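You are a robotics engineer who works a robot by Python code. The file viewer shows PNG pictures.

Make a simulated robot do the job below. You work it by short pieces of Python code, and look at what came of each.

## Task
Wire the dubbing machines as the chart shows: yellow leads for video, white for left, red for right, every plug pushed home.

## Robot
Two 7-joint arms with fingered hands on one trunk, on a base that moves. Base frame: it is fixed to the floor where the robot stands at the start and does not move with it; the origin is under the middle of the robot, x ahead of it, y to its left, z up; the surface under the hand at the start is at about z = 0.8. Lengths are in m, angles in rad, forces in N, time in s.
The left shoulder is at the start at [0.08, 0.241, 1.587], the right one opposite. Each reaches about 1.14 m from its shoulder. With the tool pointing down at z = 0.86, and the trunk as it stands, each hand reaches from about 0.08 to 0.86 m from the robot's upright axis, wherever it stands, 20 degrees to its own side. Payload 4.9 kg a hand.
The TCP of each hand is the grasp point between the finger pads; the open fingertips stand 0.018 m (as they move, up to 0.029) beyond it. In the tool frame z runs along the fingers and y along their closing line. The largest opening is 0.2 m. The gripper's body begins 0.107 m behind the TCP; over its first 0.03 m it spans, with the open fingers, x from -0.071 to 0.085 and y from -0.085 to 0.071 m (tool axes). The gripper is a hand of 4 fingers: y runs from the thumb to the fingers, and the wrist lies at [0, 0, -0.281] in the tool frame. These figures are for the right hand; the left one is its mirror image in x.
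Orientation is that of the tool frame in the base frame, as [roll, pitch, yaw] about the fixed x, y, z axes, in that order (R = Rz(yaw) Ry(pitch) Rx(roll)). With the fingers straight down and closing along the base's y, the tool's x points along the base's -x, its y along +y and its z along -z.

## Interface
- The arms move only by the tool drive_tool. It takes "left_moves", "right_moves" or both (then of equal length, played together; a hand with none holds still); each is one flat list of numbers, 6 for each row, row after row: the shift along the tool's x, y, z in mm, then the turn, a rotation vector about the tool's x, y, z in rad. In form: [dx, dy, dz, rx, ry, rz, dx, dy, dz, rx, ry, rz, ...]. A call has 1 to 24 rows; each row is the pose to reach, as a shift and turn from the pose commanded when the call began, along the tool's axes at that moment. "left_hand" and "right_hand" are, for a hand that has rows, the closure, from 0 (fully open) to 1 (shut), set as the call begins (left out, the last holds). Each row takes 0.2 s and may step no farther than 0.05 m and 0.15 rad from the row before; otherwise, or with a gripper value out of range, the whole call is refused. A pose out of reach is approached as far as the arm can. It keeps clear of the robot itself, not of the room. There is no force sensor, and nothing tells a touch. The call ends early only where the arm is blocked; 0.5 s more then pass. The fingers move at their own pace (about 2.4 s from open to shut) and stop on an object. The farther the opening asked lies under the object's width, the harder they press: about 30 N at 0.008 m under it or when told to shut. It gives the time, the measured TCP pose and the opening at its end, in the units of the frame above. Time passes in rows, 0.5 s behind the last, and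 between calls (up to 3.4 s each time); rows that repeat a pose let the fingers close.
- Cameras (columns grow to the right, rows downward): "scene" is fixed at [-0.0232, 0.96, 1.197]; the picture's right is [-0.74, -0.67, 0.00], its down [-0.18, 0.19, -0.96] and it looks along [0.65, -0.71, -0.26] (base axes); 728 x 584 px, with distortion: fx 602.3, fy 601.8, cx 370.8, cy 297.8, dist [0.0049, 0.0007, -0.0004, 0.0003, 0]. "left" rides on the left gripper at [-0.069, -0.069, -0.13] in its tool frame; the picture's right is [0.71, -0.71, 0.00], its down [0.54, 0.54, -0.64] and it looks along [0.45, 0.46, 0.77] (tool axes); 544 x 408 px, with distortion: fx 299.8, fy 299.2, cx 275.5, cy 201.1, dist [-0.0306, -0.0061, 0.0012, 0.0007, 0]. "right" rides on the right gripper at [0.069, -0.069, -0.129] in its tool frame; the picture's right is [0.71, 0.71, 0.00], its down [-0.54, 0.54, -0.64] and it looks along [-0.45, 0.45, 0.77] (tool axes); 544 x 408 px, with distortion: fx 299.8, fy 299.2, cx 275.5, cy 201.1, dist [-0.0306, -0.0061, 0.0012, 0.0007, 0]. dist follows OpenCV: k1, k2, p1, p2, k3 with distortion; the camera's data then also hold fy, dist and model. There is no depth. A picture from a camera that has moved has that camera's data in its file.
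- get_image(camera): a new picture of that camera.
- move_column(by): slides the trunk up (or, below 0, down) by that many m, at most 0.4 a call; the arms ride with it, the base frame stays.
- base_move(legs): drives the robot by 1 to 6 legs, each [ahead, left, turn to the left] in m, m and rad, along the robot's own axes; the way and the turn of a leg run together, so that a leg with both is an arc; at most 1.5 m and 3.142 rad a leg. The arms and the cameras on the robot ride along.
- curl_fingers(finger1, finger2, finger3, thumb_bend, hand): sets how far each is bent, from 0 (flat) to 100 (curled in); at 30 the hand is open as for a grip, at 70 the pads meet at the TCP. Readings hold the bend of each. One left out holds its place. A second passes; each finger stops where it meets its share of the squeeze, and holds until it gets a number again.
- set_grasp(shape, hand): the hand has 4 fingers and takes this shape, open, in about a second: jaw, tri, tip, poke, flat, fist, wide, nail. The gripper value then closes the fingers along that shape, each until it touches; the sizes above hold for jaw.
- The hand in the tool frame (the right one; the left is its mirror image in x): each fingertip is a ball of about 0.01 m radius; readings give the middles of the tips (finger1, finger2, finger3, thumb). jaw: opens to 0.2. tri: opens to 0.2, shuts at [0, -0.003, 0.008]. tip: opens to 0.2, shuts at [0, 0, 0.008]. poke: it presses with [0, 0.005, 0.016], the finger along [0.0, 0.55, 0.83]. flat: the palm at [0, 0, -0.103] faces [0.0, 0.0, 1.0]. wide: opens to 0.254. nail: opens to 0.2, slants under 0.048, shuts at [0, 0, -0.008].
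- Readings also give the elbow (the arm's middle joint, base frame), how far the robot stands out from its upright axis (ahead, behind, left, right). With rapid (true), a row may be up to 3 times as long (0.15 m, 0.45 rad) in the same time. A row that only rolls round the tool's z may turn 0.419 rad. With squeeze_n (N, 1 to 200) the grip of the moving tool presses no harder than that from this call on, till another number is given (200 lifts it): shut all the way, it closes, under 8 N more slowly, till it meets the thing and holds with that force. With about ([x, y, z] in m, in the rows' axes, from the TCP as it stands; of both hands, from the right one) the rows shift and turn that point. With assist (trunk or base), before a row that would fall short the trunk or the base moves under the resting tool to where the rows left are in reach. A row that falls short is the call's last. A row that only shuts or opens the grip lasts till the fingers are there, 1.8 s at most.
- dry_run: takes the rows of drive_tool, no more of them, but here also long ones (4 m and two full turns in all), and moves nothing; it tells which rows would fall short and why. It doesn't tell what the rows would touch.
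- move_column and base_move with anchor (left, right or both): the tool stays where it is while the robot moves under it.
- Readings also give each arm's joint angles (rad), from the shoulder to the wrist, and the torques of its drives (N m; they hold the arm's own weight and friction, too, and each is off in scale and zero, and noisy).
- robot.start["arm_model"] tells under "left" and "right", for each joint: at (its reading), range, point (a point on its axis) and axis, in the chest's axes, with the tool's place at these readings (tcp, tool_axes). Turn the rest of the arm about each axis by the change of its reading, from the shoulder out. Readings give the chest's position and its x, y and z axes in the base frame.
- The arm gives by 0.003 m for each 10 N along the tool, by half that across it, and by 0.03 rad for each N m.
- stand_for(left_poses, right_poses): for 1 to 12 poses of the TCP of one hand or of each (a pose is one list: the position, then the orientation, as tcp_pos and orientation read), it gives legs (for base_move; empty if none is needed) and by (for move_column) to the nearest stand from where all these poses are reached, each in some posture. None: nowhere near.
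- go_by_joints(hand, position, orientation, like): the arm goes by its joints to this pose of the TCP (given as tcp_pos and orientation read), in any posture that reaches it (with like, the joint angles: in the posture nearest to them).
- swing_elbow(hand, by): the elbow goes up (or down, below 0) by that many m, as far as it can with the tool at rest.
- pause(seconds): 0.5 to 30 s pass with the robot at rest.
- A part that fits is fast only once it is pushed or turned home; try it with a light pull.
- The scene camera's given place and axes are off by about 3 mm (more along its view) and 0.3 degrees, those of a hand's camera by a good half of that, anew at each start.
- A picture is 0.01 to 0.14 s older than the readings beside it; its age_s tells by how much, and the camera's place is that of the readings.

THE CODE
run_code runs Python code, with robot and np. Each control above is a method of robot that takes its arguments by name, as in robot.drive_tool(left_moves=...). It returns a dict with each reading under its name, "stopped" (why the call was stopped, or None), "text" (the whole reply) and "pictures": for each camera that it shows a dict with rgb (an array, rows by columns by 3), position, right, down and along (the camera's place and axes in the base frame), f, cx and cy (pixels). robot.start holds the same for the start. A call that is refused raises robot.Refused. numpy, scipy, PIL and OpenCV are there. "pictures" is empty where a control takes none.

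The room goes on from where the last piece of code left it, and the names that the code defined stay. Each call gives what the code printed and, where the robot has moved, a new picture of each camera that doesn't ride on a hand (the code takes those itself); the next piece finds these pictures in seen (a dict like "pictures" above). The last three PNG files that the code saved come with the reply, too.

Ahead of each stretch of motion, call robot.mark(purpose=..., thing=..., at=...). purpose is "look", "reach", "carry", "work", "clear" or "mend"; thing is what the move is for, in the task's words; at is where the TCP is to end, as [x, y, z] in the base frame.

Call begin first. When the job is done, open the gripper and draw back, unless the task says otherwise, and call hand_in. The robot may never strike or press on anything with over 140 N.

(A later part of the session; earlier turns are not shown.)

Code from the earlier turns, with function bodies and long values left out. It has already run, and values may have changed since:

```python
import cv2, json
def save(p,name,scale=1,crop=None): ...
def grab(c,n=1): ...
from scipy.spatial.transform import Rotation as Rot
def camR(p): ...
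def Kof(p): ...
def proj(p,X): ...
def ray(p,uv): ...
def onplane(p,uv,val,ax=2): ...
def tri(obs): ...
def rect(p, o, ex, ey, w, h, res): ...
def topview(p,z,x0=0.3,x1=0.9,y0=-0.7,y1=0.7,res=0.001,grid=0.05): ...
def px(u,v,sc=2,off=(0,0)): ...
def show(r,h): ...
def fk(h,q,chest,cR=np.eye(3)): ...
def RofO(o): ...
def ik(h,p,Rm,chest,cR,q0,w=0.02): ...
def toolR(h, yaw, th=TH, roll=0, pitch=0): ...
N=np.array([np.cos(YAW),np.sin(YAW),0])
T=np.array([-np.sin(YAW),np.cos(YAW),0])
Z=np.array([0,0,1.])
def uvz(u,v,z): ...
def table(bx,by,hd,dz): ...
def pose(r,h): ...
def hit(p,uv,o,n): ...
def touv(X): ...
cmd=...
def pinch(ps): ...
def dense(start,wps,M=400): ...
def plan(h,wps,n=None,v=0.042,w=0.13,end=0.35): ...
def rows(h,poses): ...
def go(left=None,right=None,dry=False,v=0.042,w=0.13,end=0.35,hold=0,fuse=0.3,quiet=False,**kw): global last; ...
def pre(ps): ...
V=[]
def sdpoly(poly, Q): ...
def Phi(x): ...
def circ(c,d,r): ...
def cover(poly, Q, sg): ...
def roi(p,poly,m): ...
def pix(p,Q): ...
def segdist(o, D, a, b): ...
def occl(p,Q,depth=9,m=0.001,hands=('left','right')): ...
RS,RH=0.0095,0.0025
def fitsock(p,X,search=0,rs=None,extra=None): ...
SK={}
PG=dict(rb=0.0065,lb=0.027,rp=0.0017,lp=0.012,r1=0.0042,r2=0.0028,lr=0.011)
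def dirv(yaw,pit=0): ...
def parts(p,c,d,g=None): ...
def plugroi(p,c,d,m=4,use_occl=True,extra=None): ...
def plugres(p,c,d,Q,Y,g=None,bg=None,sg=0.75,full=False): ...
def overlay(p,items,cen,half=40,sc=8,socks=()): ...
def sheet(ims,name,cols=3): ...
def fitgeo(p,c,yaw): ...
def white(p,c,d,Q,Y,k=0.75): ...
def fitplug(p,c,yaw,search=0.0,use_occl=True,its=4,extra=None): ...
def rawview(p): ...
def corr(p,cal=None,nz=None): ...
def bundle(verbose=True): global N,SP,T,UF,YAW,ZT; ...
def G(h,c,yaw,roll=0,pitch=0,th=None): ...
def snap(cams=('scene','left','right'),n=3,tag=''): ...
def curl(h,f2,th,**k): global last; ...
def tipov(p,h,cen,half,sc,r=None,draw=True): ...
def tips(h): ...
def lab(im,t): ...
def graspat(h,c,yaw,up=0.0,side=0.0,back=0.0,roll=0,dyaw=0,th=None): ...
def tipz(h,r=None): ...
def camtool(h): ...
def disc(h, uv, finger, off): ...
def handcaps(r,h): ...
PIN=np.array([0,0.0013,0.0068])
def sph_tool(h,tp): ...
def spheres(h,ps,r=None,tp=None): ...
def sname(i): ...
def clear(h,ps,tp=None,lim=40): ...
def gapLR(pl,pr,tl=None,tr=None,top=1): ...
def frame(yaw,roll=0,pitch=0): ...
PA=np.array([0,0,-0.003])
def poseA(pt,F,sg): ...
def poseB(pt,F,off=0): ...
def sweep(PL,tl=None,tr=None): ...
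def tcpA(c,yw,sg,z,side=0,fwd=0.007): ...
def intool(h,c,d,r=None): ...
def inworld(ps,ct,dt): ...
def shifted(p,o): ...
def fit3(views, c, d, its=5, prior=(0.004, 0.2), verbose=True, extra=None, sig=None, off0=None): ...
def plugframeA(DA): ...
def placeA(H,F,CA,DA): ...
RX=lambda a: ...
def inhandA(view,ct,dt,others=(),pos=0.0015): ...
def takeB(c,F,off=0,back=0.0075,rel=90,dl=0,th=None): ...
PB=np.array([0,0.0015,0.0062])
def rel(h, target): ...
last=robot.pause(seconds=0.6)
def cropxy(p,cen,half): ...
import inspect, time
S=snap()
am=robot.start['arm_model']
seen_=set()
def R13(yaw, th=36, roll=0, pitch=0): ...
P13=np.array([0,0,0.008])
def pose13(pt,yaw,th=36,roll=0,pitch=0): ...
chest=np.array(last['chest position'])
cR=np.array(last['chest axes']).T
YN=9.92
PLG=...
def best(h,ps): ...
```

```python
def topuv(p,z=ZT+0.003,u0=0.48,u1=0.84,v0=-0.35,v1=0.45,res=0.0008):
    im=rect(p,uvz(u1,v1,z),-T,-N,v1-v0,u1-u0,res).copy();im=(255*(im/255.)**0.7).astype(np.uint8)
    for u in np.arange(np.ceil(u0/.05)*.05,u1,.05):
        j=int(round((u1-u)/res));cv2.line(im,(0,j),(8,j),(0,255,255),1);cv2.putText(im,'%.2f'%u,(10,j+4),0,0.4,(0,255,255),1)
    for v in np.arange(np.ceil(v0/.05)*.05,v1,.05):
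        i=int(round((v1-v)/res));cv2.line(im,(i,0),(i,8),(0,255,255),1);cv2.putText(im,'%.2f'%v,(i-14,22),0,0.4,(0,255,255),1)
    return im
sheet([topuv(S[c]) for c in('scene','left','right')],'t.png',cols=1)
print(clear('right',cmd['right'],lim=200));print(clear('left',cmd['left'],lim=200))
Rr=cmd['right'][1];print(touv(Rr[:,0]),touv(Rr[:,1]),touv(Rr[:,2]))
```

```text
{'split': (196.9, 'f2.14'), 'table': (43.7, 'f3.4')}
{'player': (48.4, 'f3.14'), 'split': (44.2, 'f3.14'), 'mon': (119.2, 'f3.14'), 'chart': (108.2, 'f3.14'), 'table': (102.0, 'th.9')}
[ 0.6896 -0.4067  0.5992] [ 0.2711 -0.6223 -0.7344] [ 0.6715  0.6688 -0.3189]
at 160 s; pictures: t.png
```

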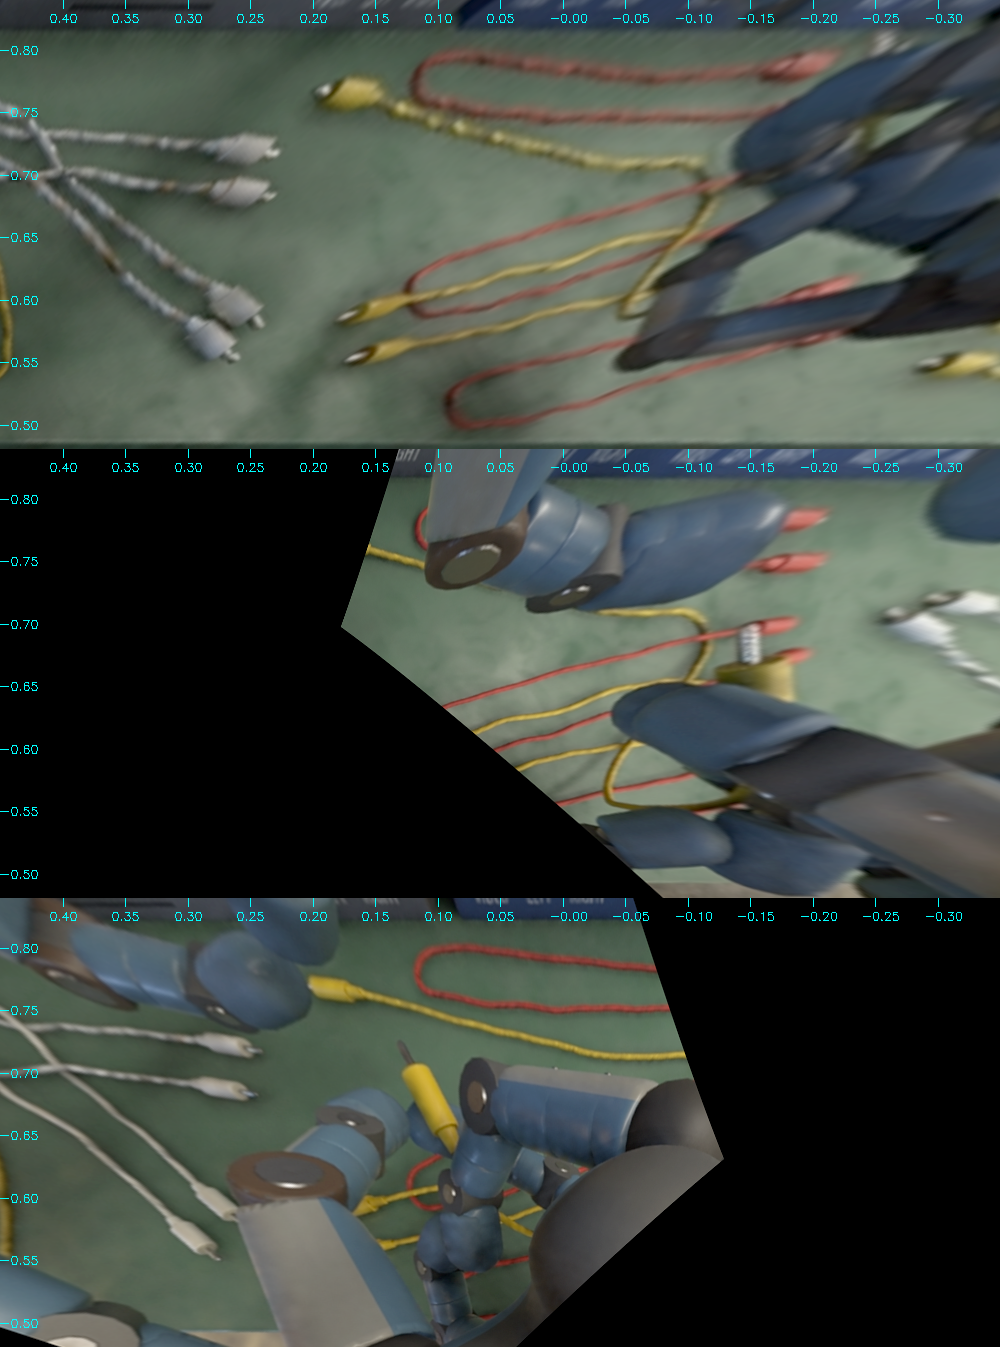

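```python
Lh=pose13(uvz(0.685,0.285,ZT+0.10),-90)
RB_=toolR('right',np.radians(YN+30),np.radians(28))
Rdn=(uvz(0.682,0.108,ZT+0.0135)-RB_@PB,RB_)
Rm_=(Rot.from_matrix(cmd['right'][1])*Rot.from_rotvec(0.45*(Rot.from_matrix(cmd['right'][1]).inv()*Rot.from_matrix(RB_)).as_rotvec())).as_matrix()
Rmid=(uvz(0.65,0.088,ZT+0.052)-Rm_@PB,Rm_)
PL=go(left=[Lh],right=[Rmid,Rdn],dry=True,v=0.03,w=0.09)
print(sweep(PL))
print(clear('right',Rdn,lim=60), best('right',Rdn))
```

```text
13 rows; every row is in reach
left fingertips at the last pose, as now bent (base frame): [[0.481, 0.411, 0.915], [0.626, 0.392, 0.922], [0.769, 0.409, 0.914], [0.626, 0.423, 0.9]]
right fingertips at the last pose, as now bent (base frame): [[0.612, 0.192, 0.857], [0.657, 0.222, 0.814], [0.614, 0.193, 0.837], [0.645, 0.236, 0.813]]
((41.8, 'f2.14', 'th.12', 0), {('right', 'table'): (2.3, 'th.14', 12), ('left', 'player'): (14.2, 'f3.14', 12)})
{'table': (2.3, 'th.14')} err 0.1 q [-0.61  0.19 -0.19  1.53 -0.11 -1.25  1.88] elbow [ 0.32 -0.21  1.05]
at 160 s; pictures: scene
```

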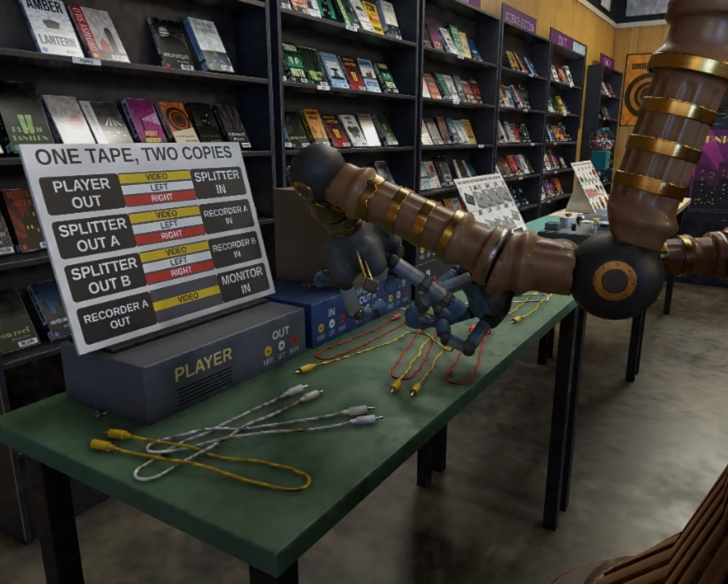

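```python
Lh=pose13(uvz(0.675,0.295,ZT+0.105),-90)
robot.mark(purpose='mend',thing='yellow plug lying loose in the hand',at=list(map(float,Rdn[0])))
go(left=[Lh],right=[Rmid,Rdn],v=0.03,w=0.09)
curl('right',58,58)
S=snap(tag='laid')
save(S['scene'],'s.png',2.5,crop=(200,260,520,460));save(S['left'],'l.png',2);save(S['right'],'r.png',2)
```

```text
left t 162.8 pinch uvz [0.6757 0.2959 0.9055] err mm [0.9 1.3 0.1] rot mrad [-3.  6. -5.] q [ 1.22  0.55 -1.03  1.46  1.09 -1.92 -1.76]
right t 162.8 pinch uvz [0.683  0.11   0.8135] err mm [0.8 1.7 1.9] rot mrad [ 4. -6. -4.] q [-0.11  0.23 -0.82  1.57 -0.04 -1.27  2.02]
right t 164.1 bend [100.0, 63.0, 75.0, 53.0] f2 [-1.1 28.8  7.5] th [ -0.3 -47.1   3.8] gap 56.0 f3 [-34.5   0.4 -39.5]
at 164 s; pictures: scene, s.png, l.png, r.png
```

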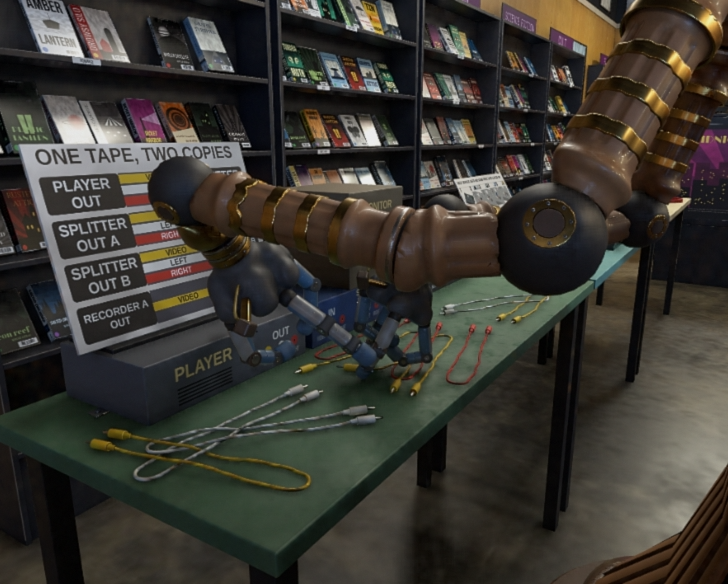

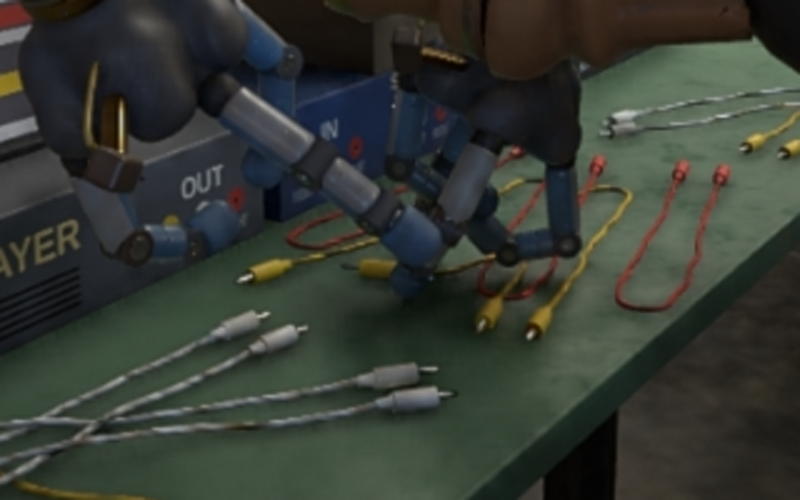

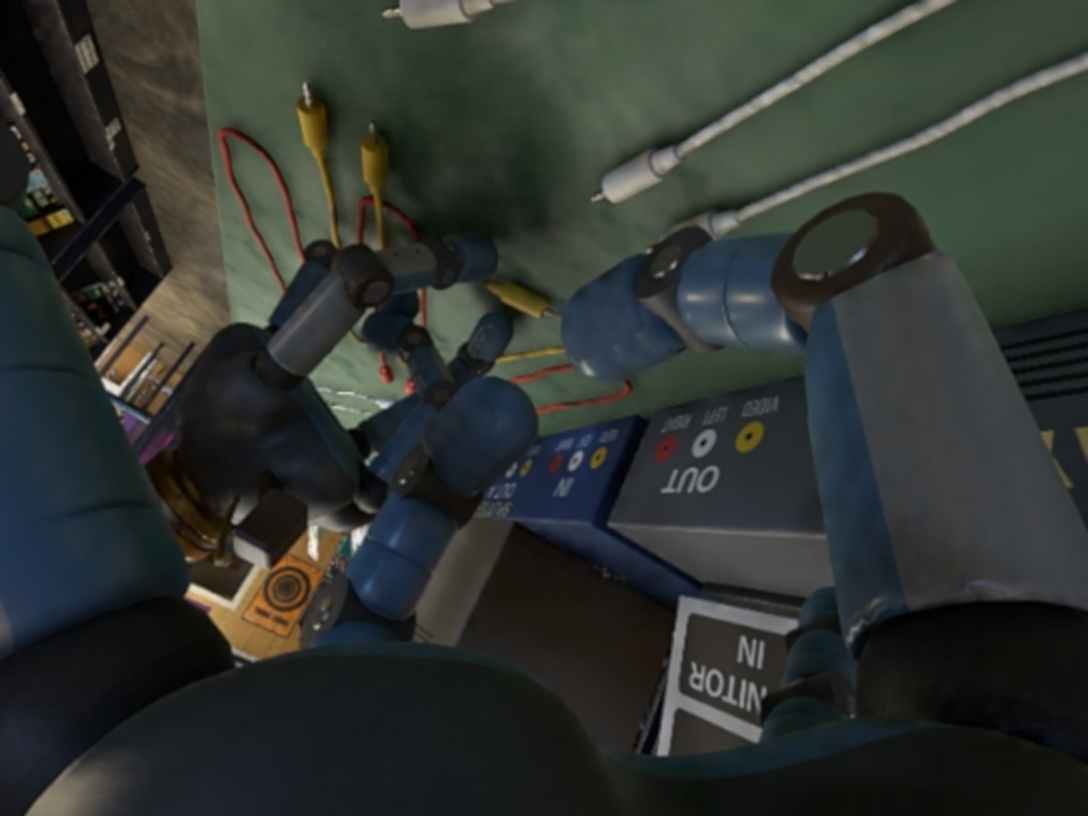

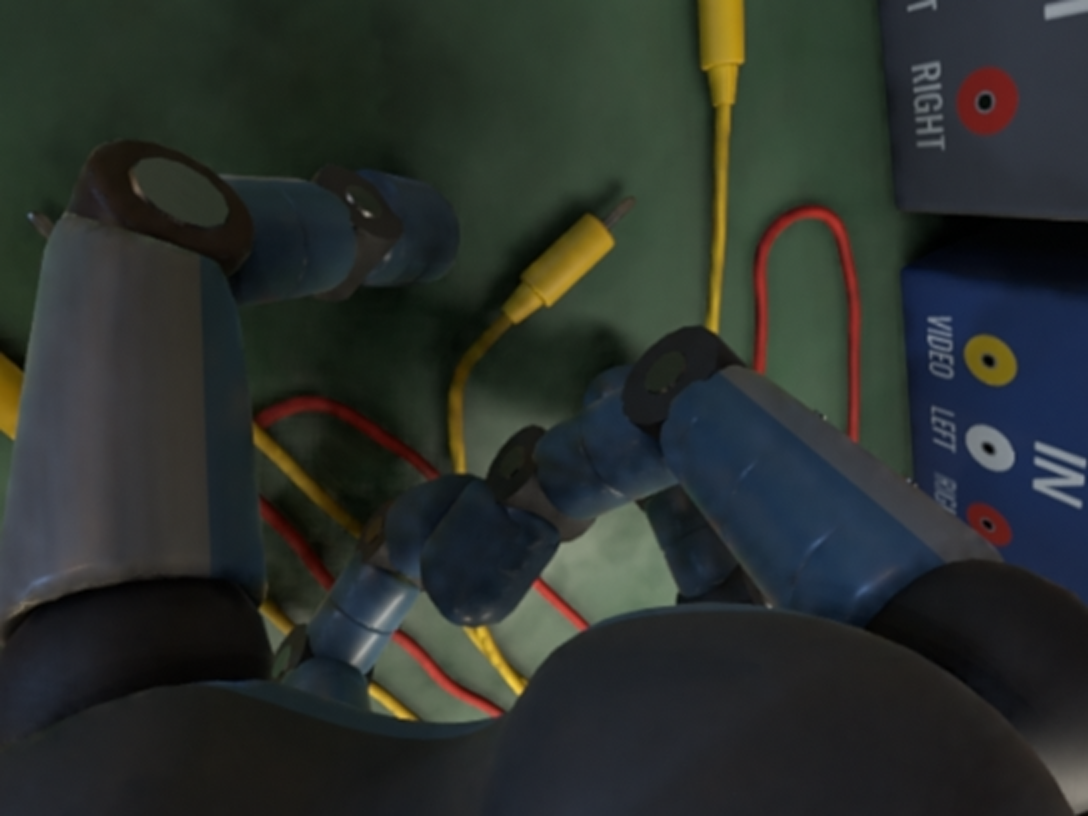

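```python
c0=onplane(S['right'],np.array([568/2,262/2]),ZT+0.006)
c,yw,q,fr=fitplug(S['right'],c0,np.radians(YN+45),search=0.004)
print(touv(c),np.degrees(yw),q,fr)
cY,yY=c,np.degrees(yw)
c1,d1,vs=fit3([S['right'],S['left'],S['scene']],c,dirv(yw))
def tp13(h,r=15.5,thumb=(15.7,-21.7)):
    s=1 if h=='right' else -1
    return (np.array([[s*r,0,8],[0,-25,-58],[-s*r,0,8],[0,thumb[0],thumb[1]]])*1e-3).tolist()
hov=pose13(cY+[0,0,0.05]-0.02*dirv(yw),yY)
up=(cmd['right'][0]+[0,0,0.025],cmd['right'][1])
PL=go(right=[up,hov],dry=True)
print(sweep(PL))
print(gapLR(cmd['left'],hov,None,tp13('right')),clear('right',pose13([cY[0],cY[1],ZT+0.0105],yY),tp13('right')))
sheet([overlay(S['right'],[(c,dirv(yw))],c,40,8),overlay(vs[1],[(c1,d1)],c1,40,8)],'o.png')
```

```text
[0.6991 0.129  0.8046] 32.94792389055731 0.8831721106194701 1.0
fit uvz [0.699  0.1292 0.805 ] yaw 33.6 pitch 2.0 sd [0.3 0.4 1.  0.7 0.9] [('right', 2202, 0.87, [0.0, 0.0]), ('left', 578, 0.89, [0.4, -0.9]), ('scene', 313, 0.92, [0.9, 0.7])]
13 rows; every row is in reach
right fingertips at the last pose, as now bent (base frame): [[0.632, 0.194, 0.908], [0.669, 0.248, 0.873], [0.646, 0.193, 0.893], [0.617, 0.215, 0.831]]
((72.1, 'f2.4', 'cam', 0), {('right', 'table'): (20.7, 'th.13', 12)})
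[(105.7, 'f2.10', 'f1.4')] {'table': (-0.5, 'f1.14')}
at 164 s; pictures: scene, o.png
```

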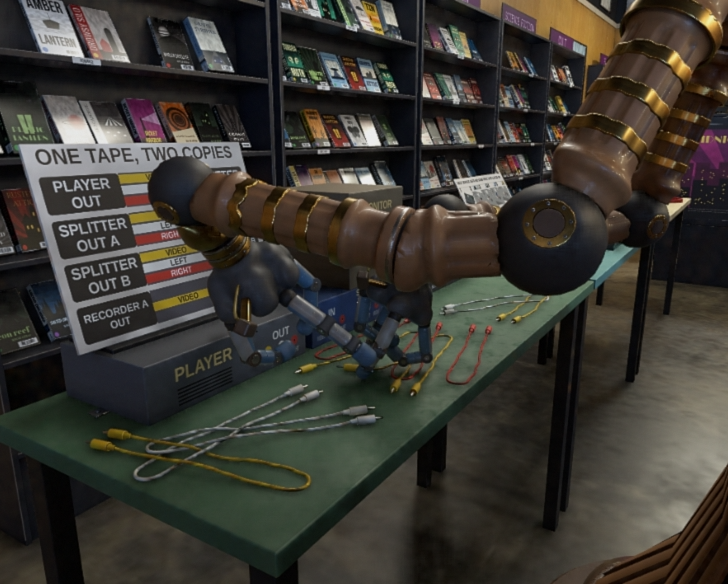

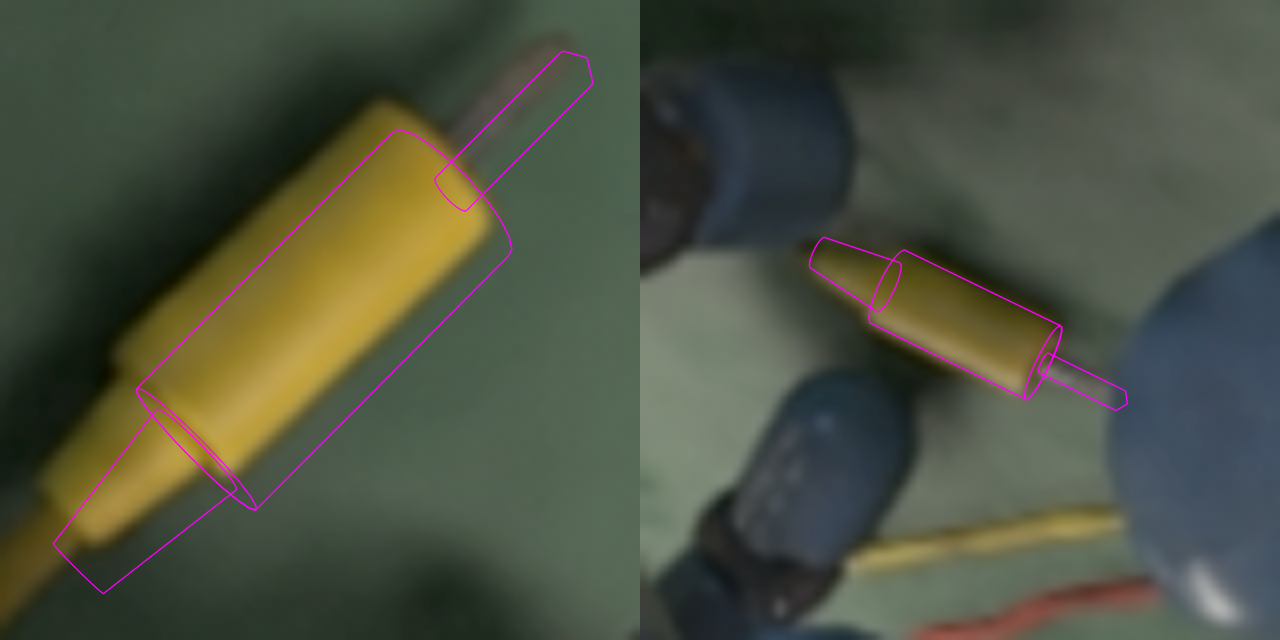

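```python
plugres_old=plugres
HUE={}
def plugres(p,c,d,Q,Y,g=None,bg=None,sg=0.75,full=False):
    ps=parts(p,c,d,g);c2=proj(p,c);a=proj(p,c+0.005*d)-c2;a/=np.linalg.norm(a);nrm=np.array([-a[1],a[0]])
    sc=p['f']/((c-p['position'])@p['along']);s0=(Q-c2)@nrm/sc;l=(Q-c2)@a/sc/0.03
    rem=np.ones(len(Q));A=[];B=[]
    for nm,poly in ps:
        al=cover(poly,Q,sg);w=al*rem;rem=rem*(1-al)
        if nm=='bar': s=np.clip(s0/PG['rb'],-1,1);A+=[w,w*s,w*s*s];wb=w
        elif nm=='rel': s=np.clip(s0/PG['r1'],-1,1);A+=[w,w*s]
        elif nm=='face': A+=[w]
        else: B+=[w]
    s=s0/0.01;B+=[rem,rem*s,rem*l,rem*np.exp(-l*l*3)]
    ww=wb**4+1e-9;C=ww@Y/ww.sum();C/=np.linalg.norm(C)+1e-9
    B=np.stack(B,1);A=np.c_[np.stack(A,1),B]
    y1=Y@C;Y2=Y-np.outer(y1,C)
    r1=A@np.linalg.solve(A.T@A+1e-3*np.eye(A.shape[1]),A.T@y1)-y1
    r2=B@np.linalg.solve(B.T@B+1e-3*np.eye(B.shape[1]),B.T@Y2)-Y2
    return np.outer(r1,C)*0.6+r2
p=S['right'];d=dirv(yw);a=np.cross(Z,d)
Q=plugroi(p,c+0.0015*a,d,8);Y=pix(p,Q);Y=Y@white(p,c,d,Q,Y)
for o in np.arange(-2,6.1,0.5):
    print(o,round((plugres_old(p,c+o*1e-3*a,d,Q,Y)**2).mean(),1),round((plugres(p,c+o*1e-3*a,d,Q,Y)**2).mean(),1))
c2,yw2,q,fr=fitplug(p,c,yw);print(touv(c2),np.degrees(yw2),q)
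c1,d1,vs=fit3([S['right'],S['left'],S['scene']],c,dirv(yw))
sheet([overlay(p,[(c2,dirv(yw2))],c2,40,8),overlay(vs[1],[(c1,d1)],c1,40,8)],'o.png')
```

```text
-2.0 73.3 85.4
-1.5 65.8 73.4
-1.0 58.5 62.3
-0.5 52.5 52.4
0.0 48.0 43.6
0.5 44.5 35.7
1.0 40.5 28.3
1.5 34.0 21.4
2.0 24.8 15.2
2.5 15.8 10.9
3.0 13.2 10.1
3.5 21.6 14.0
4.0 39.8 22.0
4.5 62.0 31.8
5.0 82.2 40.7
5.5 94.9 46.6
6.0 95.1 47.4
[0.6981 0.1317 0.8046] 31.386701823603605 0.979474214750637
fit uvz [0.6978 0.1318 0.8052] yaw 31.5 pitch 0.4 sd [0.3 0.4 1.  0.7 1.2] [('right', 2202, 0.98, [0.0, 0.0]), ('left', 593, 0.88, [0.2, -0.2]), ('scene', 324, 0.94, [1.2, 0.7])]
at 164 s; pictures: o.png
```

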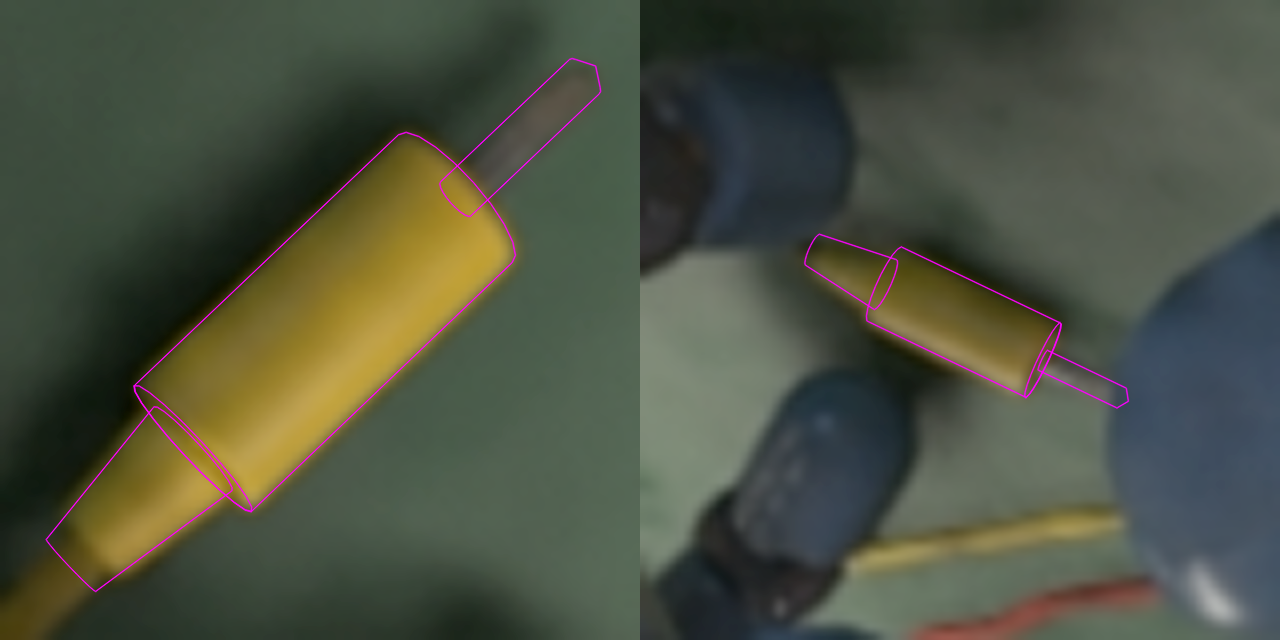

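```python
print(PG);PG['lr']=0.0102
cY,yY=c2,np.degrees(yw2)
def fing(h,**k):
    global last
    last=robot.curl_fingers(hand=h,**k);print(h,end=' ');tips(h);return last
hov=pose13(cY+[0,0,0.05]-0.02*dirv(np.radians(yY)),yY)
robot.mark(purpose='reach',thing='yellow plug',at=list(map(float,hov[0])))
fing('right',finger1=62)
go(right=[up,hov]);tips('right')
fing('right',finger2=100,finger3=62)
```

```text
{'rb': 0.006, 'lb': 0.026, 'rp': 0.0016, 'lp': 0.014, 'r1': 0.004, 'r2': 0.0025, 'lr': 0.012}
right t 165.4 [82.0, 57.0, 75.0, 57.0] [[-3.8, 0.0, -20.8], [-0.2, 42.0, 9.3], [-34.2, 0.1, -39.1], [0.4, -40.4, 8.2]]
right t 168.4 pinch uvz [0.6807 0.1251 0.8561] err mm [ 0.9  0.6 -0.2] rot mrad [-3.  1.  2.] q [ 0.05  0.28 -1.13  1.65 -0.17 -1.3   0.77]
t 168.4 [62.0, 57.0, 75.0, 57.0] [[30.1, -0.7, 7.9], [-0.6, 40.9, 8.4], [-34.2, 0.1, -39.1], [-0.3, -41.1, 8.3]]
right t 169.7 [62.0, 80.0, 82.0, 57.0] [[30.1, -0.7, 7.9], [0.3, -1.6, -16.1], [-10.0, 0.0, -31.5], [-0.3, -41.1, 8.3]]
at 170 s; pictures: scene
```

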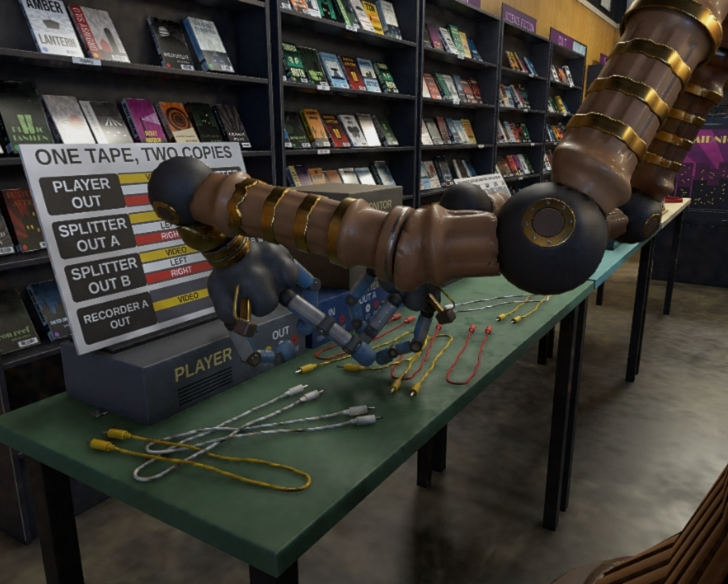

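```python
last=robot.pause(seconds=1.5);tips('right')
```

```text
t 171.2 [62.0, 83.0, 84.0, 57.0] [[30.1, -0.7, 7.9], [3.3, -7.2, -19.8], [-5.5, -1.2, -32.9], [-0.3, -41.1, 8.3]]
at 171 s; pictures: scene
```

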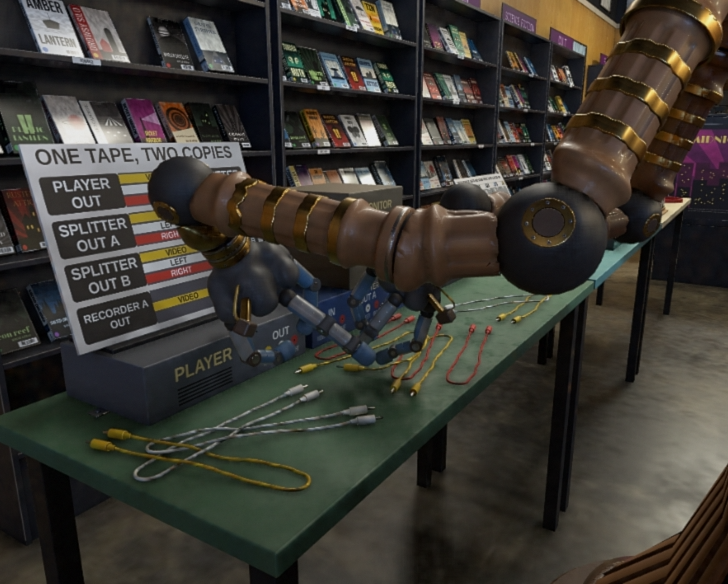

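```python
robot.mark(purpose='mend',thing='fingers that block each other',at=list(map(float,hov[0])))
fing('right',finger2=62,finger3=60)
last=robot.pause(seconds=1.5);tips('right')
```

```text
right t 172.4 [62.0, 63.0, 74.0, 57.0] [[30.1, -0.7, 7.9], [0.5, 28.3, 6.7], [-15.7, 0.9, -13.6], [-0.3, -41.1, 8.3]]
t 173.9 [62.0, 62.0, 61.0, 57.0] [[30.1, -0.7, 7.9], [0.3, 29.3, 7.8], [-32.4, -0.1, 6.9], [-0.3, -41.1, 8.3]]
at 174 s; pictures: scene
```

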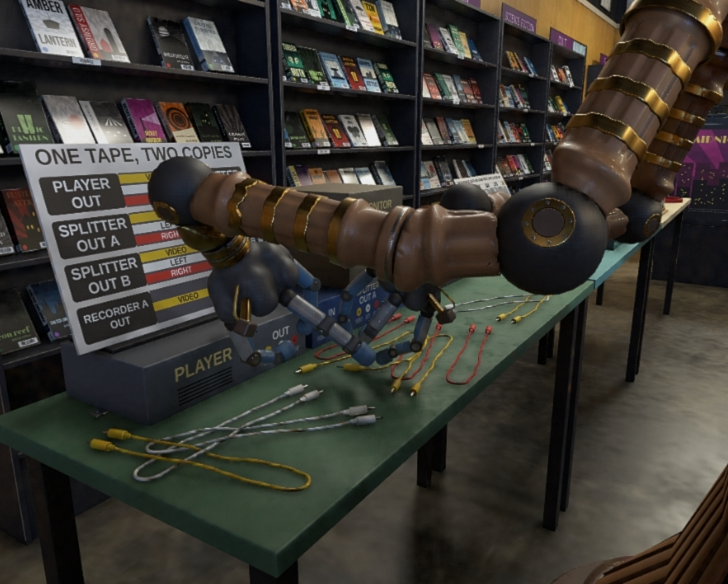

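```python
robot.mark(purpose='reach',thing='yellow plug',at=list(map(float,hov[0])))
fing('right',finger2=100)
last=robot.pause(seconds=0.6);tips('right')
fing('right',thumb_bend=84)
last=robot.pause(seconds=1.0);tips('right')
S=snap(tag='b13');save(S['right'],'r.png',2);save(S['left'],'l.png',2)
```

```text
right t 175.2 [62.0, 86.0, 60.0, 57.0] [[30.1, -0.7, 7.9], [0.3, -15.8, -24.7], [-34.8, -0.2, 7.6], [-0.3, -41.1, 8.3]]
t 175.8 [62.0, 95.0, 60.0, 57.0] [[30.1, -0.7, 7.9], [0.2, -27.0, -46.6], [-34.8, -0.2, 7.6], [-0.3, -41.1, 8.3]]
right t 177.1 [62.0, 100.0, 60.0, 83.0] [[30.1, -0.7, 7.9], [-0.8, -23.8, -57.5], [-34.8, -0.2, 7.6], [0.1, 14.5, -10.2]]
t 178.1 [62.0, 100.0, 60.0, 82.0] [[30.1, -0.7, 7.9], [0.0, -23.7, -58.9], [-34.8, -0.2, 7.6], [-0.1, 16.1, -15.0]]
at 178 s; pictures: scene, r.png, l.png
```

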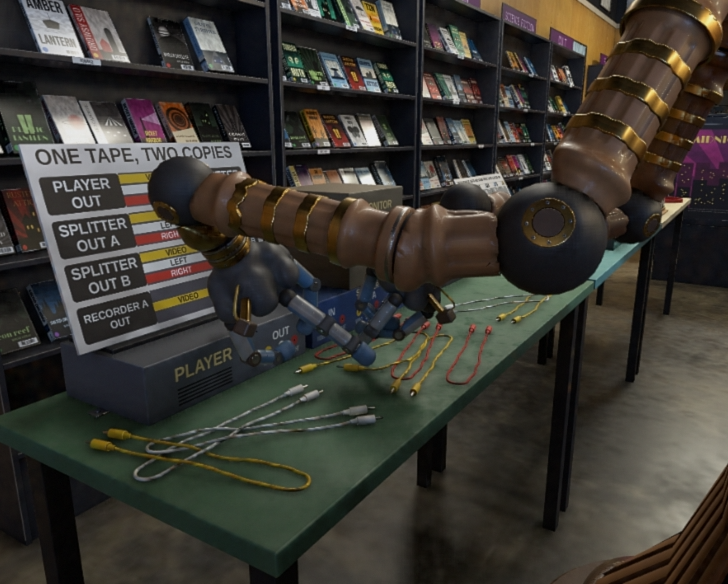

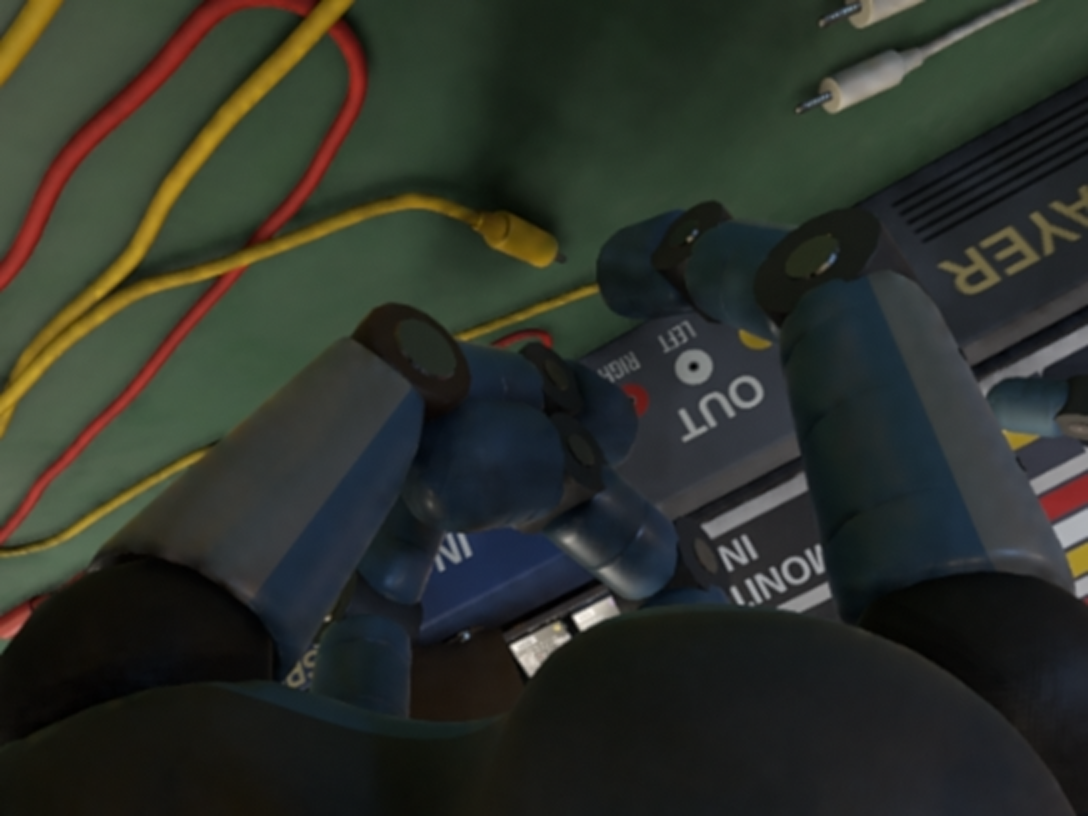

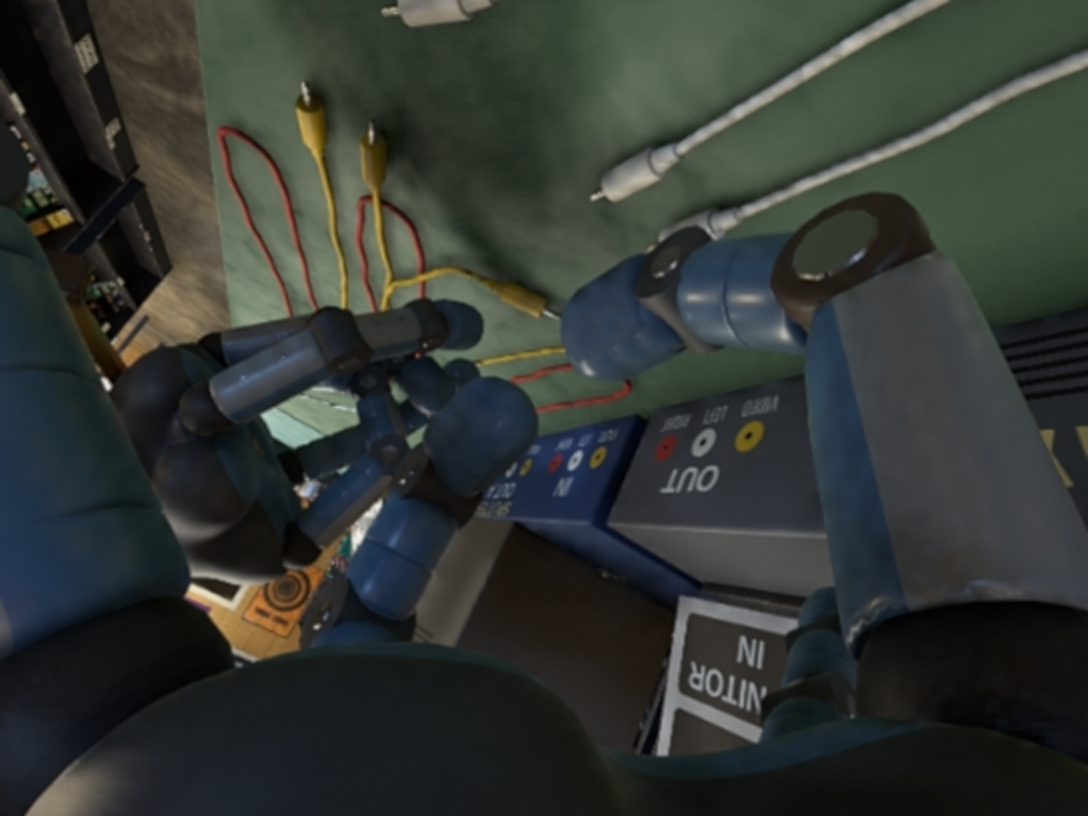

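```python
p=S['right'];ps=pose(last,'right')
th=np.radians(36);DT=np.array([0,np.cos(th),np.sin(th)]);UT=np.array([0,np.sin(th),-np.cos(th)])
CT=P13-0.0045*UT+0.002*DT
cw,dw=inworld(ps,CT,DT)
im=overlay(p,[(cw,dw)],cw,70,6)
cc=np.round(proj(p,cw)).astype(int)-70
for s in(1,-1):
    X=ps[0]+ps[1]@np.array([s*0.015,0,0.008]);d_=X-p['position'];d_/=np.linalg.norm(d_)
    q=(proj(p,circ(X,d_,0.0105))-cc+.5)*6-.5;cv2.polylines(im,[np.round(q).astype(np.int32)],True,(0,255,255),1)
sheet([im],'o.png')
print(clear('right',pose13([cY[0],cY[1],ZT+0.0105],yY),lim=60))
X,rad=spheres('right',pose13([cY[0],cY[1],ZT+0.0105],yY));print([(sname(i),round((X[i,2]-rad[i]-ZT)*1e3,1)) for i in range(45,60)])
c3,yw3,q,fr=fitplug(p,cY,np.radians(yY));print(touv(c3),np.degrees(yw3),q,fr)
```

```text
{'table': (-0.4, 'f1.14')}
[('th.0', np.float64(56.4)), ('th.1', np.float64(47.0)), ('th.2', np.float64(37.5)), ('th.3', np.float64(28.1)), ('th.4', np.float64(18.6)), ('th.5', np.float64(19.6)), ('th.6', np.float64(19.0)), ('th.7', np.float64(18.5)), ('th.8', np.float64(17.9)), ('th.9', np.float64(17.3)), ('th.10', np.float64(17.3)), ('th.11', np.float64(19.7)), ('th.12', np.float64(22.0)), ('th.13', np.float64(24.3)), ('th.14', np.float64(27.6))]
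[0.6984 0.1305 0.8046] 30.93707493605852 0.9683889293062882 1.0
at 178 s; pictures: o.png
```

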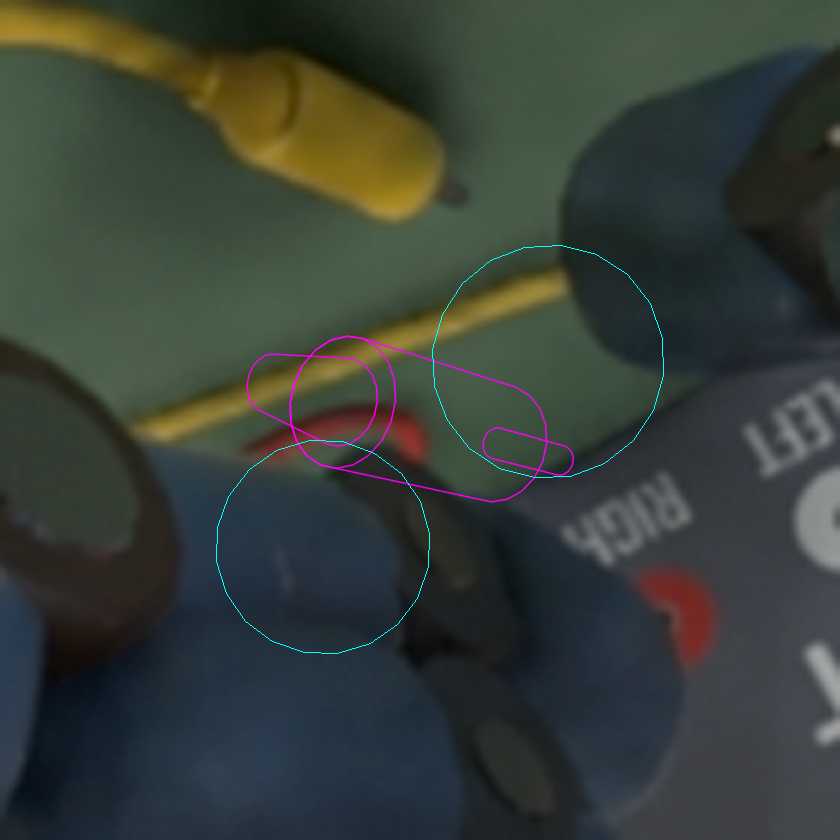

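```python
cY=(c3+c2)/2;yY=31.2
dY=dirv(np.radians(yY))
dn=pose13(np.r_[cY[:2],ZT+0.0098]-0.0015*dY,yY)
mid=pose13(np.r_[cY[:2],ZT+0.028]-0.004*dY,yY)
robot.mark(purpose='reach',thing='yellow plug',at=list(map(float,dn[0])))
go(right=[mid,dn],v=0.03)
def tipw(h,r=None):
    r=r or last;p,Rm=pose(r,h);X=p+np.array(r[h+'_fingertips'])@Rm.T
    print('  tips tool',np.round(np.array(r[h+'_fingertips'])[[0,2]]*1e3,1).tolist(),'heights %.1f %.1f'%((X[0,2]-ZT)*1e3,(X[2,2]-ZT)*1e3),'apart %.1f'%(np.linalg.norm(X[0]-X[2])*1e3))
tipw('right')
Sd=snap(('right',),tag='down')
c4,yw4,q,fr=fitplug(Sd['right'],cY,np.radians(yY));print(touv(c4),np.degrees(yw4),q,fr,np.round(intool('right',c4,dirv(yw4))[0]*1e3,1))
fing('right',finger1=70,finger3=70);tipw('right')
S=snap(tag='shut')
sheet([overlay(Sd['right'],[(c4,dirv(yw4))],c4,60,5),overlay(S['right'],[],c4,60,5),overlay(S['left'],[],c4,40,7),overlay(S['scene'],[],c4,40,7)],'o.png',2)
```

```text
right t 179.2 pinch uvz [0.6962 0.1309 0.8139] err mm [-1.   0.3  3.7] rot mrad [ 5. -3. -1.] q [ 0.01  0.31 -1.11  1.5  -0.18 -1.18  0.82]
  tips tool [[29.6, 2.5, 8.0], [-34.6, 1.3, 6.2]] heights 15.1 15.6 apart 64.2
[0.6973 0.1293 0.8046] 30.693961844338645 0.8851275596469065 0.8217893217893217 [-1.9 -3.8 14.5]
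right t 180.1 [65.0, 100.0, 67.0, 83.0] [[22.3, 0.3, 8.5], [0.0, -23.7, -58.9], [-16.9, -0.3, 8.3], [-0.1, 16.1, -15.0]]
  tips tool [[22.3, 0.3, 8.5], [-16.9, -0.3, 8.3]] heights 12.9 12.8 apart 39.2
at 180 s; pictures: scene, o.png
```

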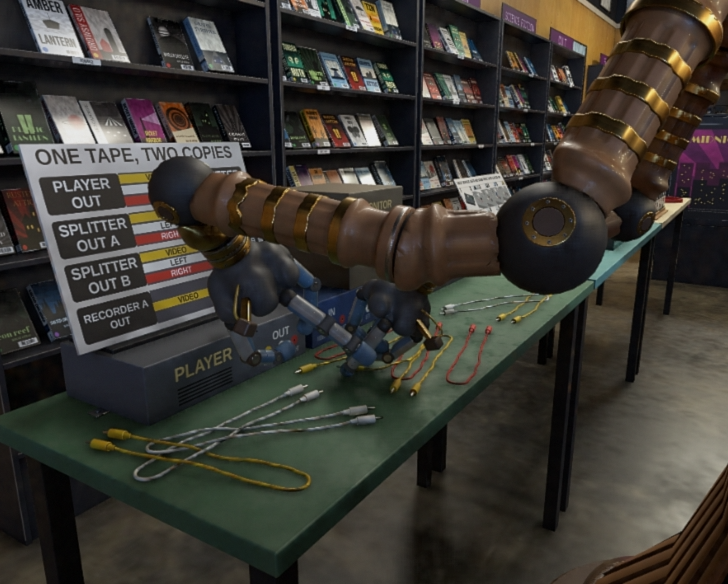

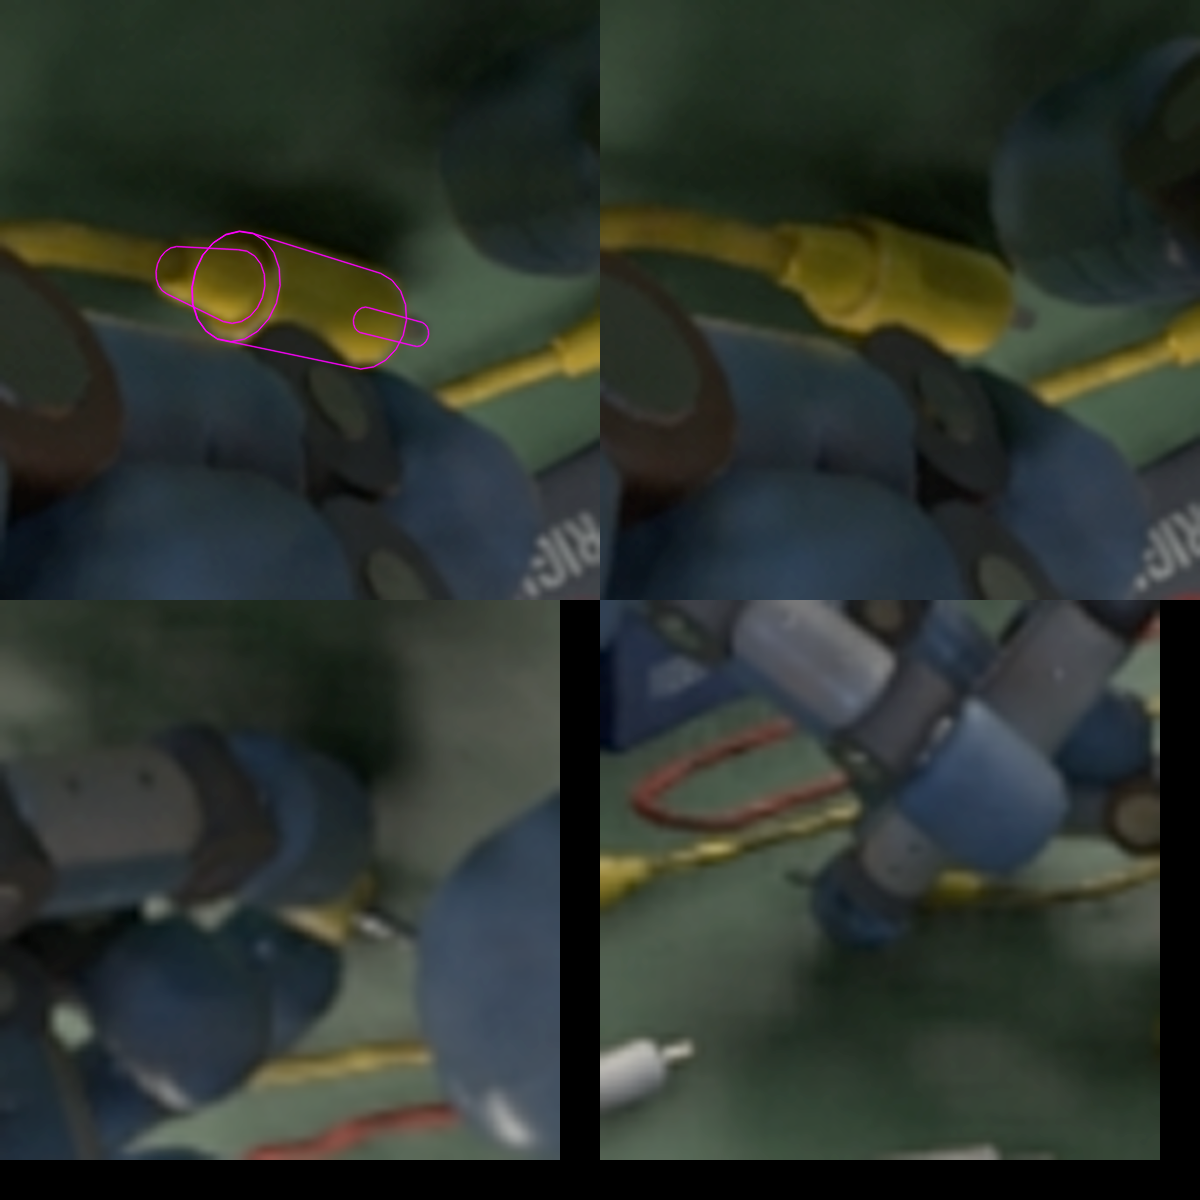

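```python
print(robot.get_image(camera='right')['text'][:300])
last=robot.pause(seconds=0.5);tips('right');tipw('right')
print(touv(pose(last,'right')[0]-dn[0])*1e3, last['right_joint torques'])
for p in V:
    if p['tag'] in('down','shut') and p['cam']=='right' :
        r=p['read'];pp,Rm=pose(r,'right');X=pp+np.array(r['right_fingertips'])@Rm.T
        print(r['clock'],p['tag'],'tilt %.0f'%np.degrees(np.arccos(-Rm[2,2])),np.round((X[:,2]-ZT)*1e3,1),r['right_joint torques'])
S=snap(tag='shut')
sheet([overlay(S['right'],[],c4,60,5),overlay(S['left'],[],c4,40,7),overlay(S['scene'],[],c4,40,7)],'o.png',3)
```

```text
taken
t 180.6 [65.0, 100.0, 68.0, 84.0] [[22.3, 0.3, 8.5], [0.0, -24.0, -58.1], [-16.2, -0.9, 7.8], [-0.1, 16.1, -15.0]]
  tips tool [[22.3, 0.3, 8.5], [-16.2, -0.9, 7.8]] heights 12.9 12.8 apart 38.5
[1.5608 0.94   3.2959] [-1.9, 13.15, 1.85, 7.99, 0.76, -0.04, 0.09]
25.8 down tilt 35 [51.3 13.7 36.6 15.7] [-0.73, 23.25, 5.84, 7.39, 0.09, -0.3, -0.01]
27.9 shut tilt 36 [53.1 13.9 41.  20.7] [-0.2, 24.21, 6.46, 5.57, -0.45, 0.08, 0.05]
43.3 down tilt 35 [52.9 15.5 37.1 14. ] [-0.31, 25.18, 7.82, 11.5, 0.05, 1.04, 0.09]
45.6 shut tilt 35 [54.9 13.8 38.6 19.3] [-0.67, 24.89, 7.95, 10.28, 0.02, 0.98, 0.06]
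66.2 down tilt 33 [53.9 14.8 31.6 17.1] [-0.68, 20.79, 4.83, 7.06, 0.19, -0.68, 0.19]
68.2 shut tilt 33 [55.2 13.8 35.2 17.4] [-2.2, 21.52, 5.03, 8.32, 0.44, 0.19, 0.14]
79.5 down tilt 30 [49.6 14.3 31.1 12.7] [-0.47, 25.05, 8.89, 11.14, -0.32, 1.04, 0.11]
81.5 shut tilt 30 [54.3 14.1 35.8 17.6] [-2.85, 16.71, 3.29, 7.34, 1.47, -0.37, 0.23]
84.8 shut tilt 31 [50.  14.5 31.7 17.6] [-1.37, 23.39, 7.68, 10.05, -0.02, 0.83, 0.05]
92.1 shut tilt 26 [59.8 13.5 40.7 17.6] [-0.9, 28.45, 8.71, 9.81, 0.25, 0.65, 0.11]
106.5 down tilt 59 [196.6 152.9 183.8 189.9] [-0.57, -0.08, -0.94, 12.44, 1.31, 1.28, 0.07]
108.6 shut tilt 59 [196.7 153.  183.9 190. ] [-0.6, -0.7, -1.14, 12.45, 1.3, 1.29, 0.06]
179.2 down tilt 36 [15.1 53.4 15.6 41.6] [0.11, 17.19, 4.08, 9.46, -0.3, 0.22, 0.05]
180.1 shut tilt 37 [12.9 52.7 12.8 41.2] [-1.96, 13.86, 1.83, 7.81, 0.81, -0.05, 0.07]
at 181 s; pictures: scene, o.png
```

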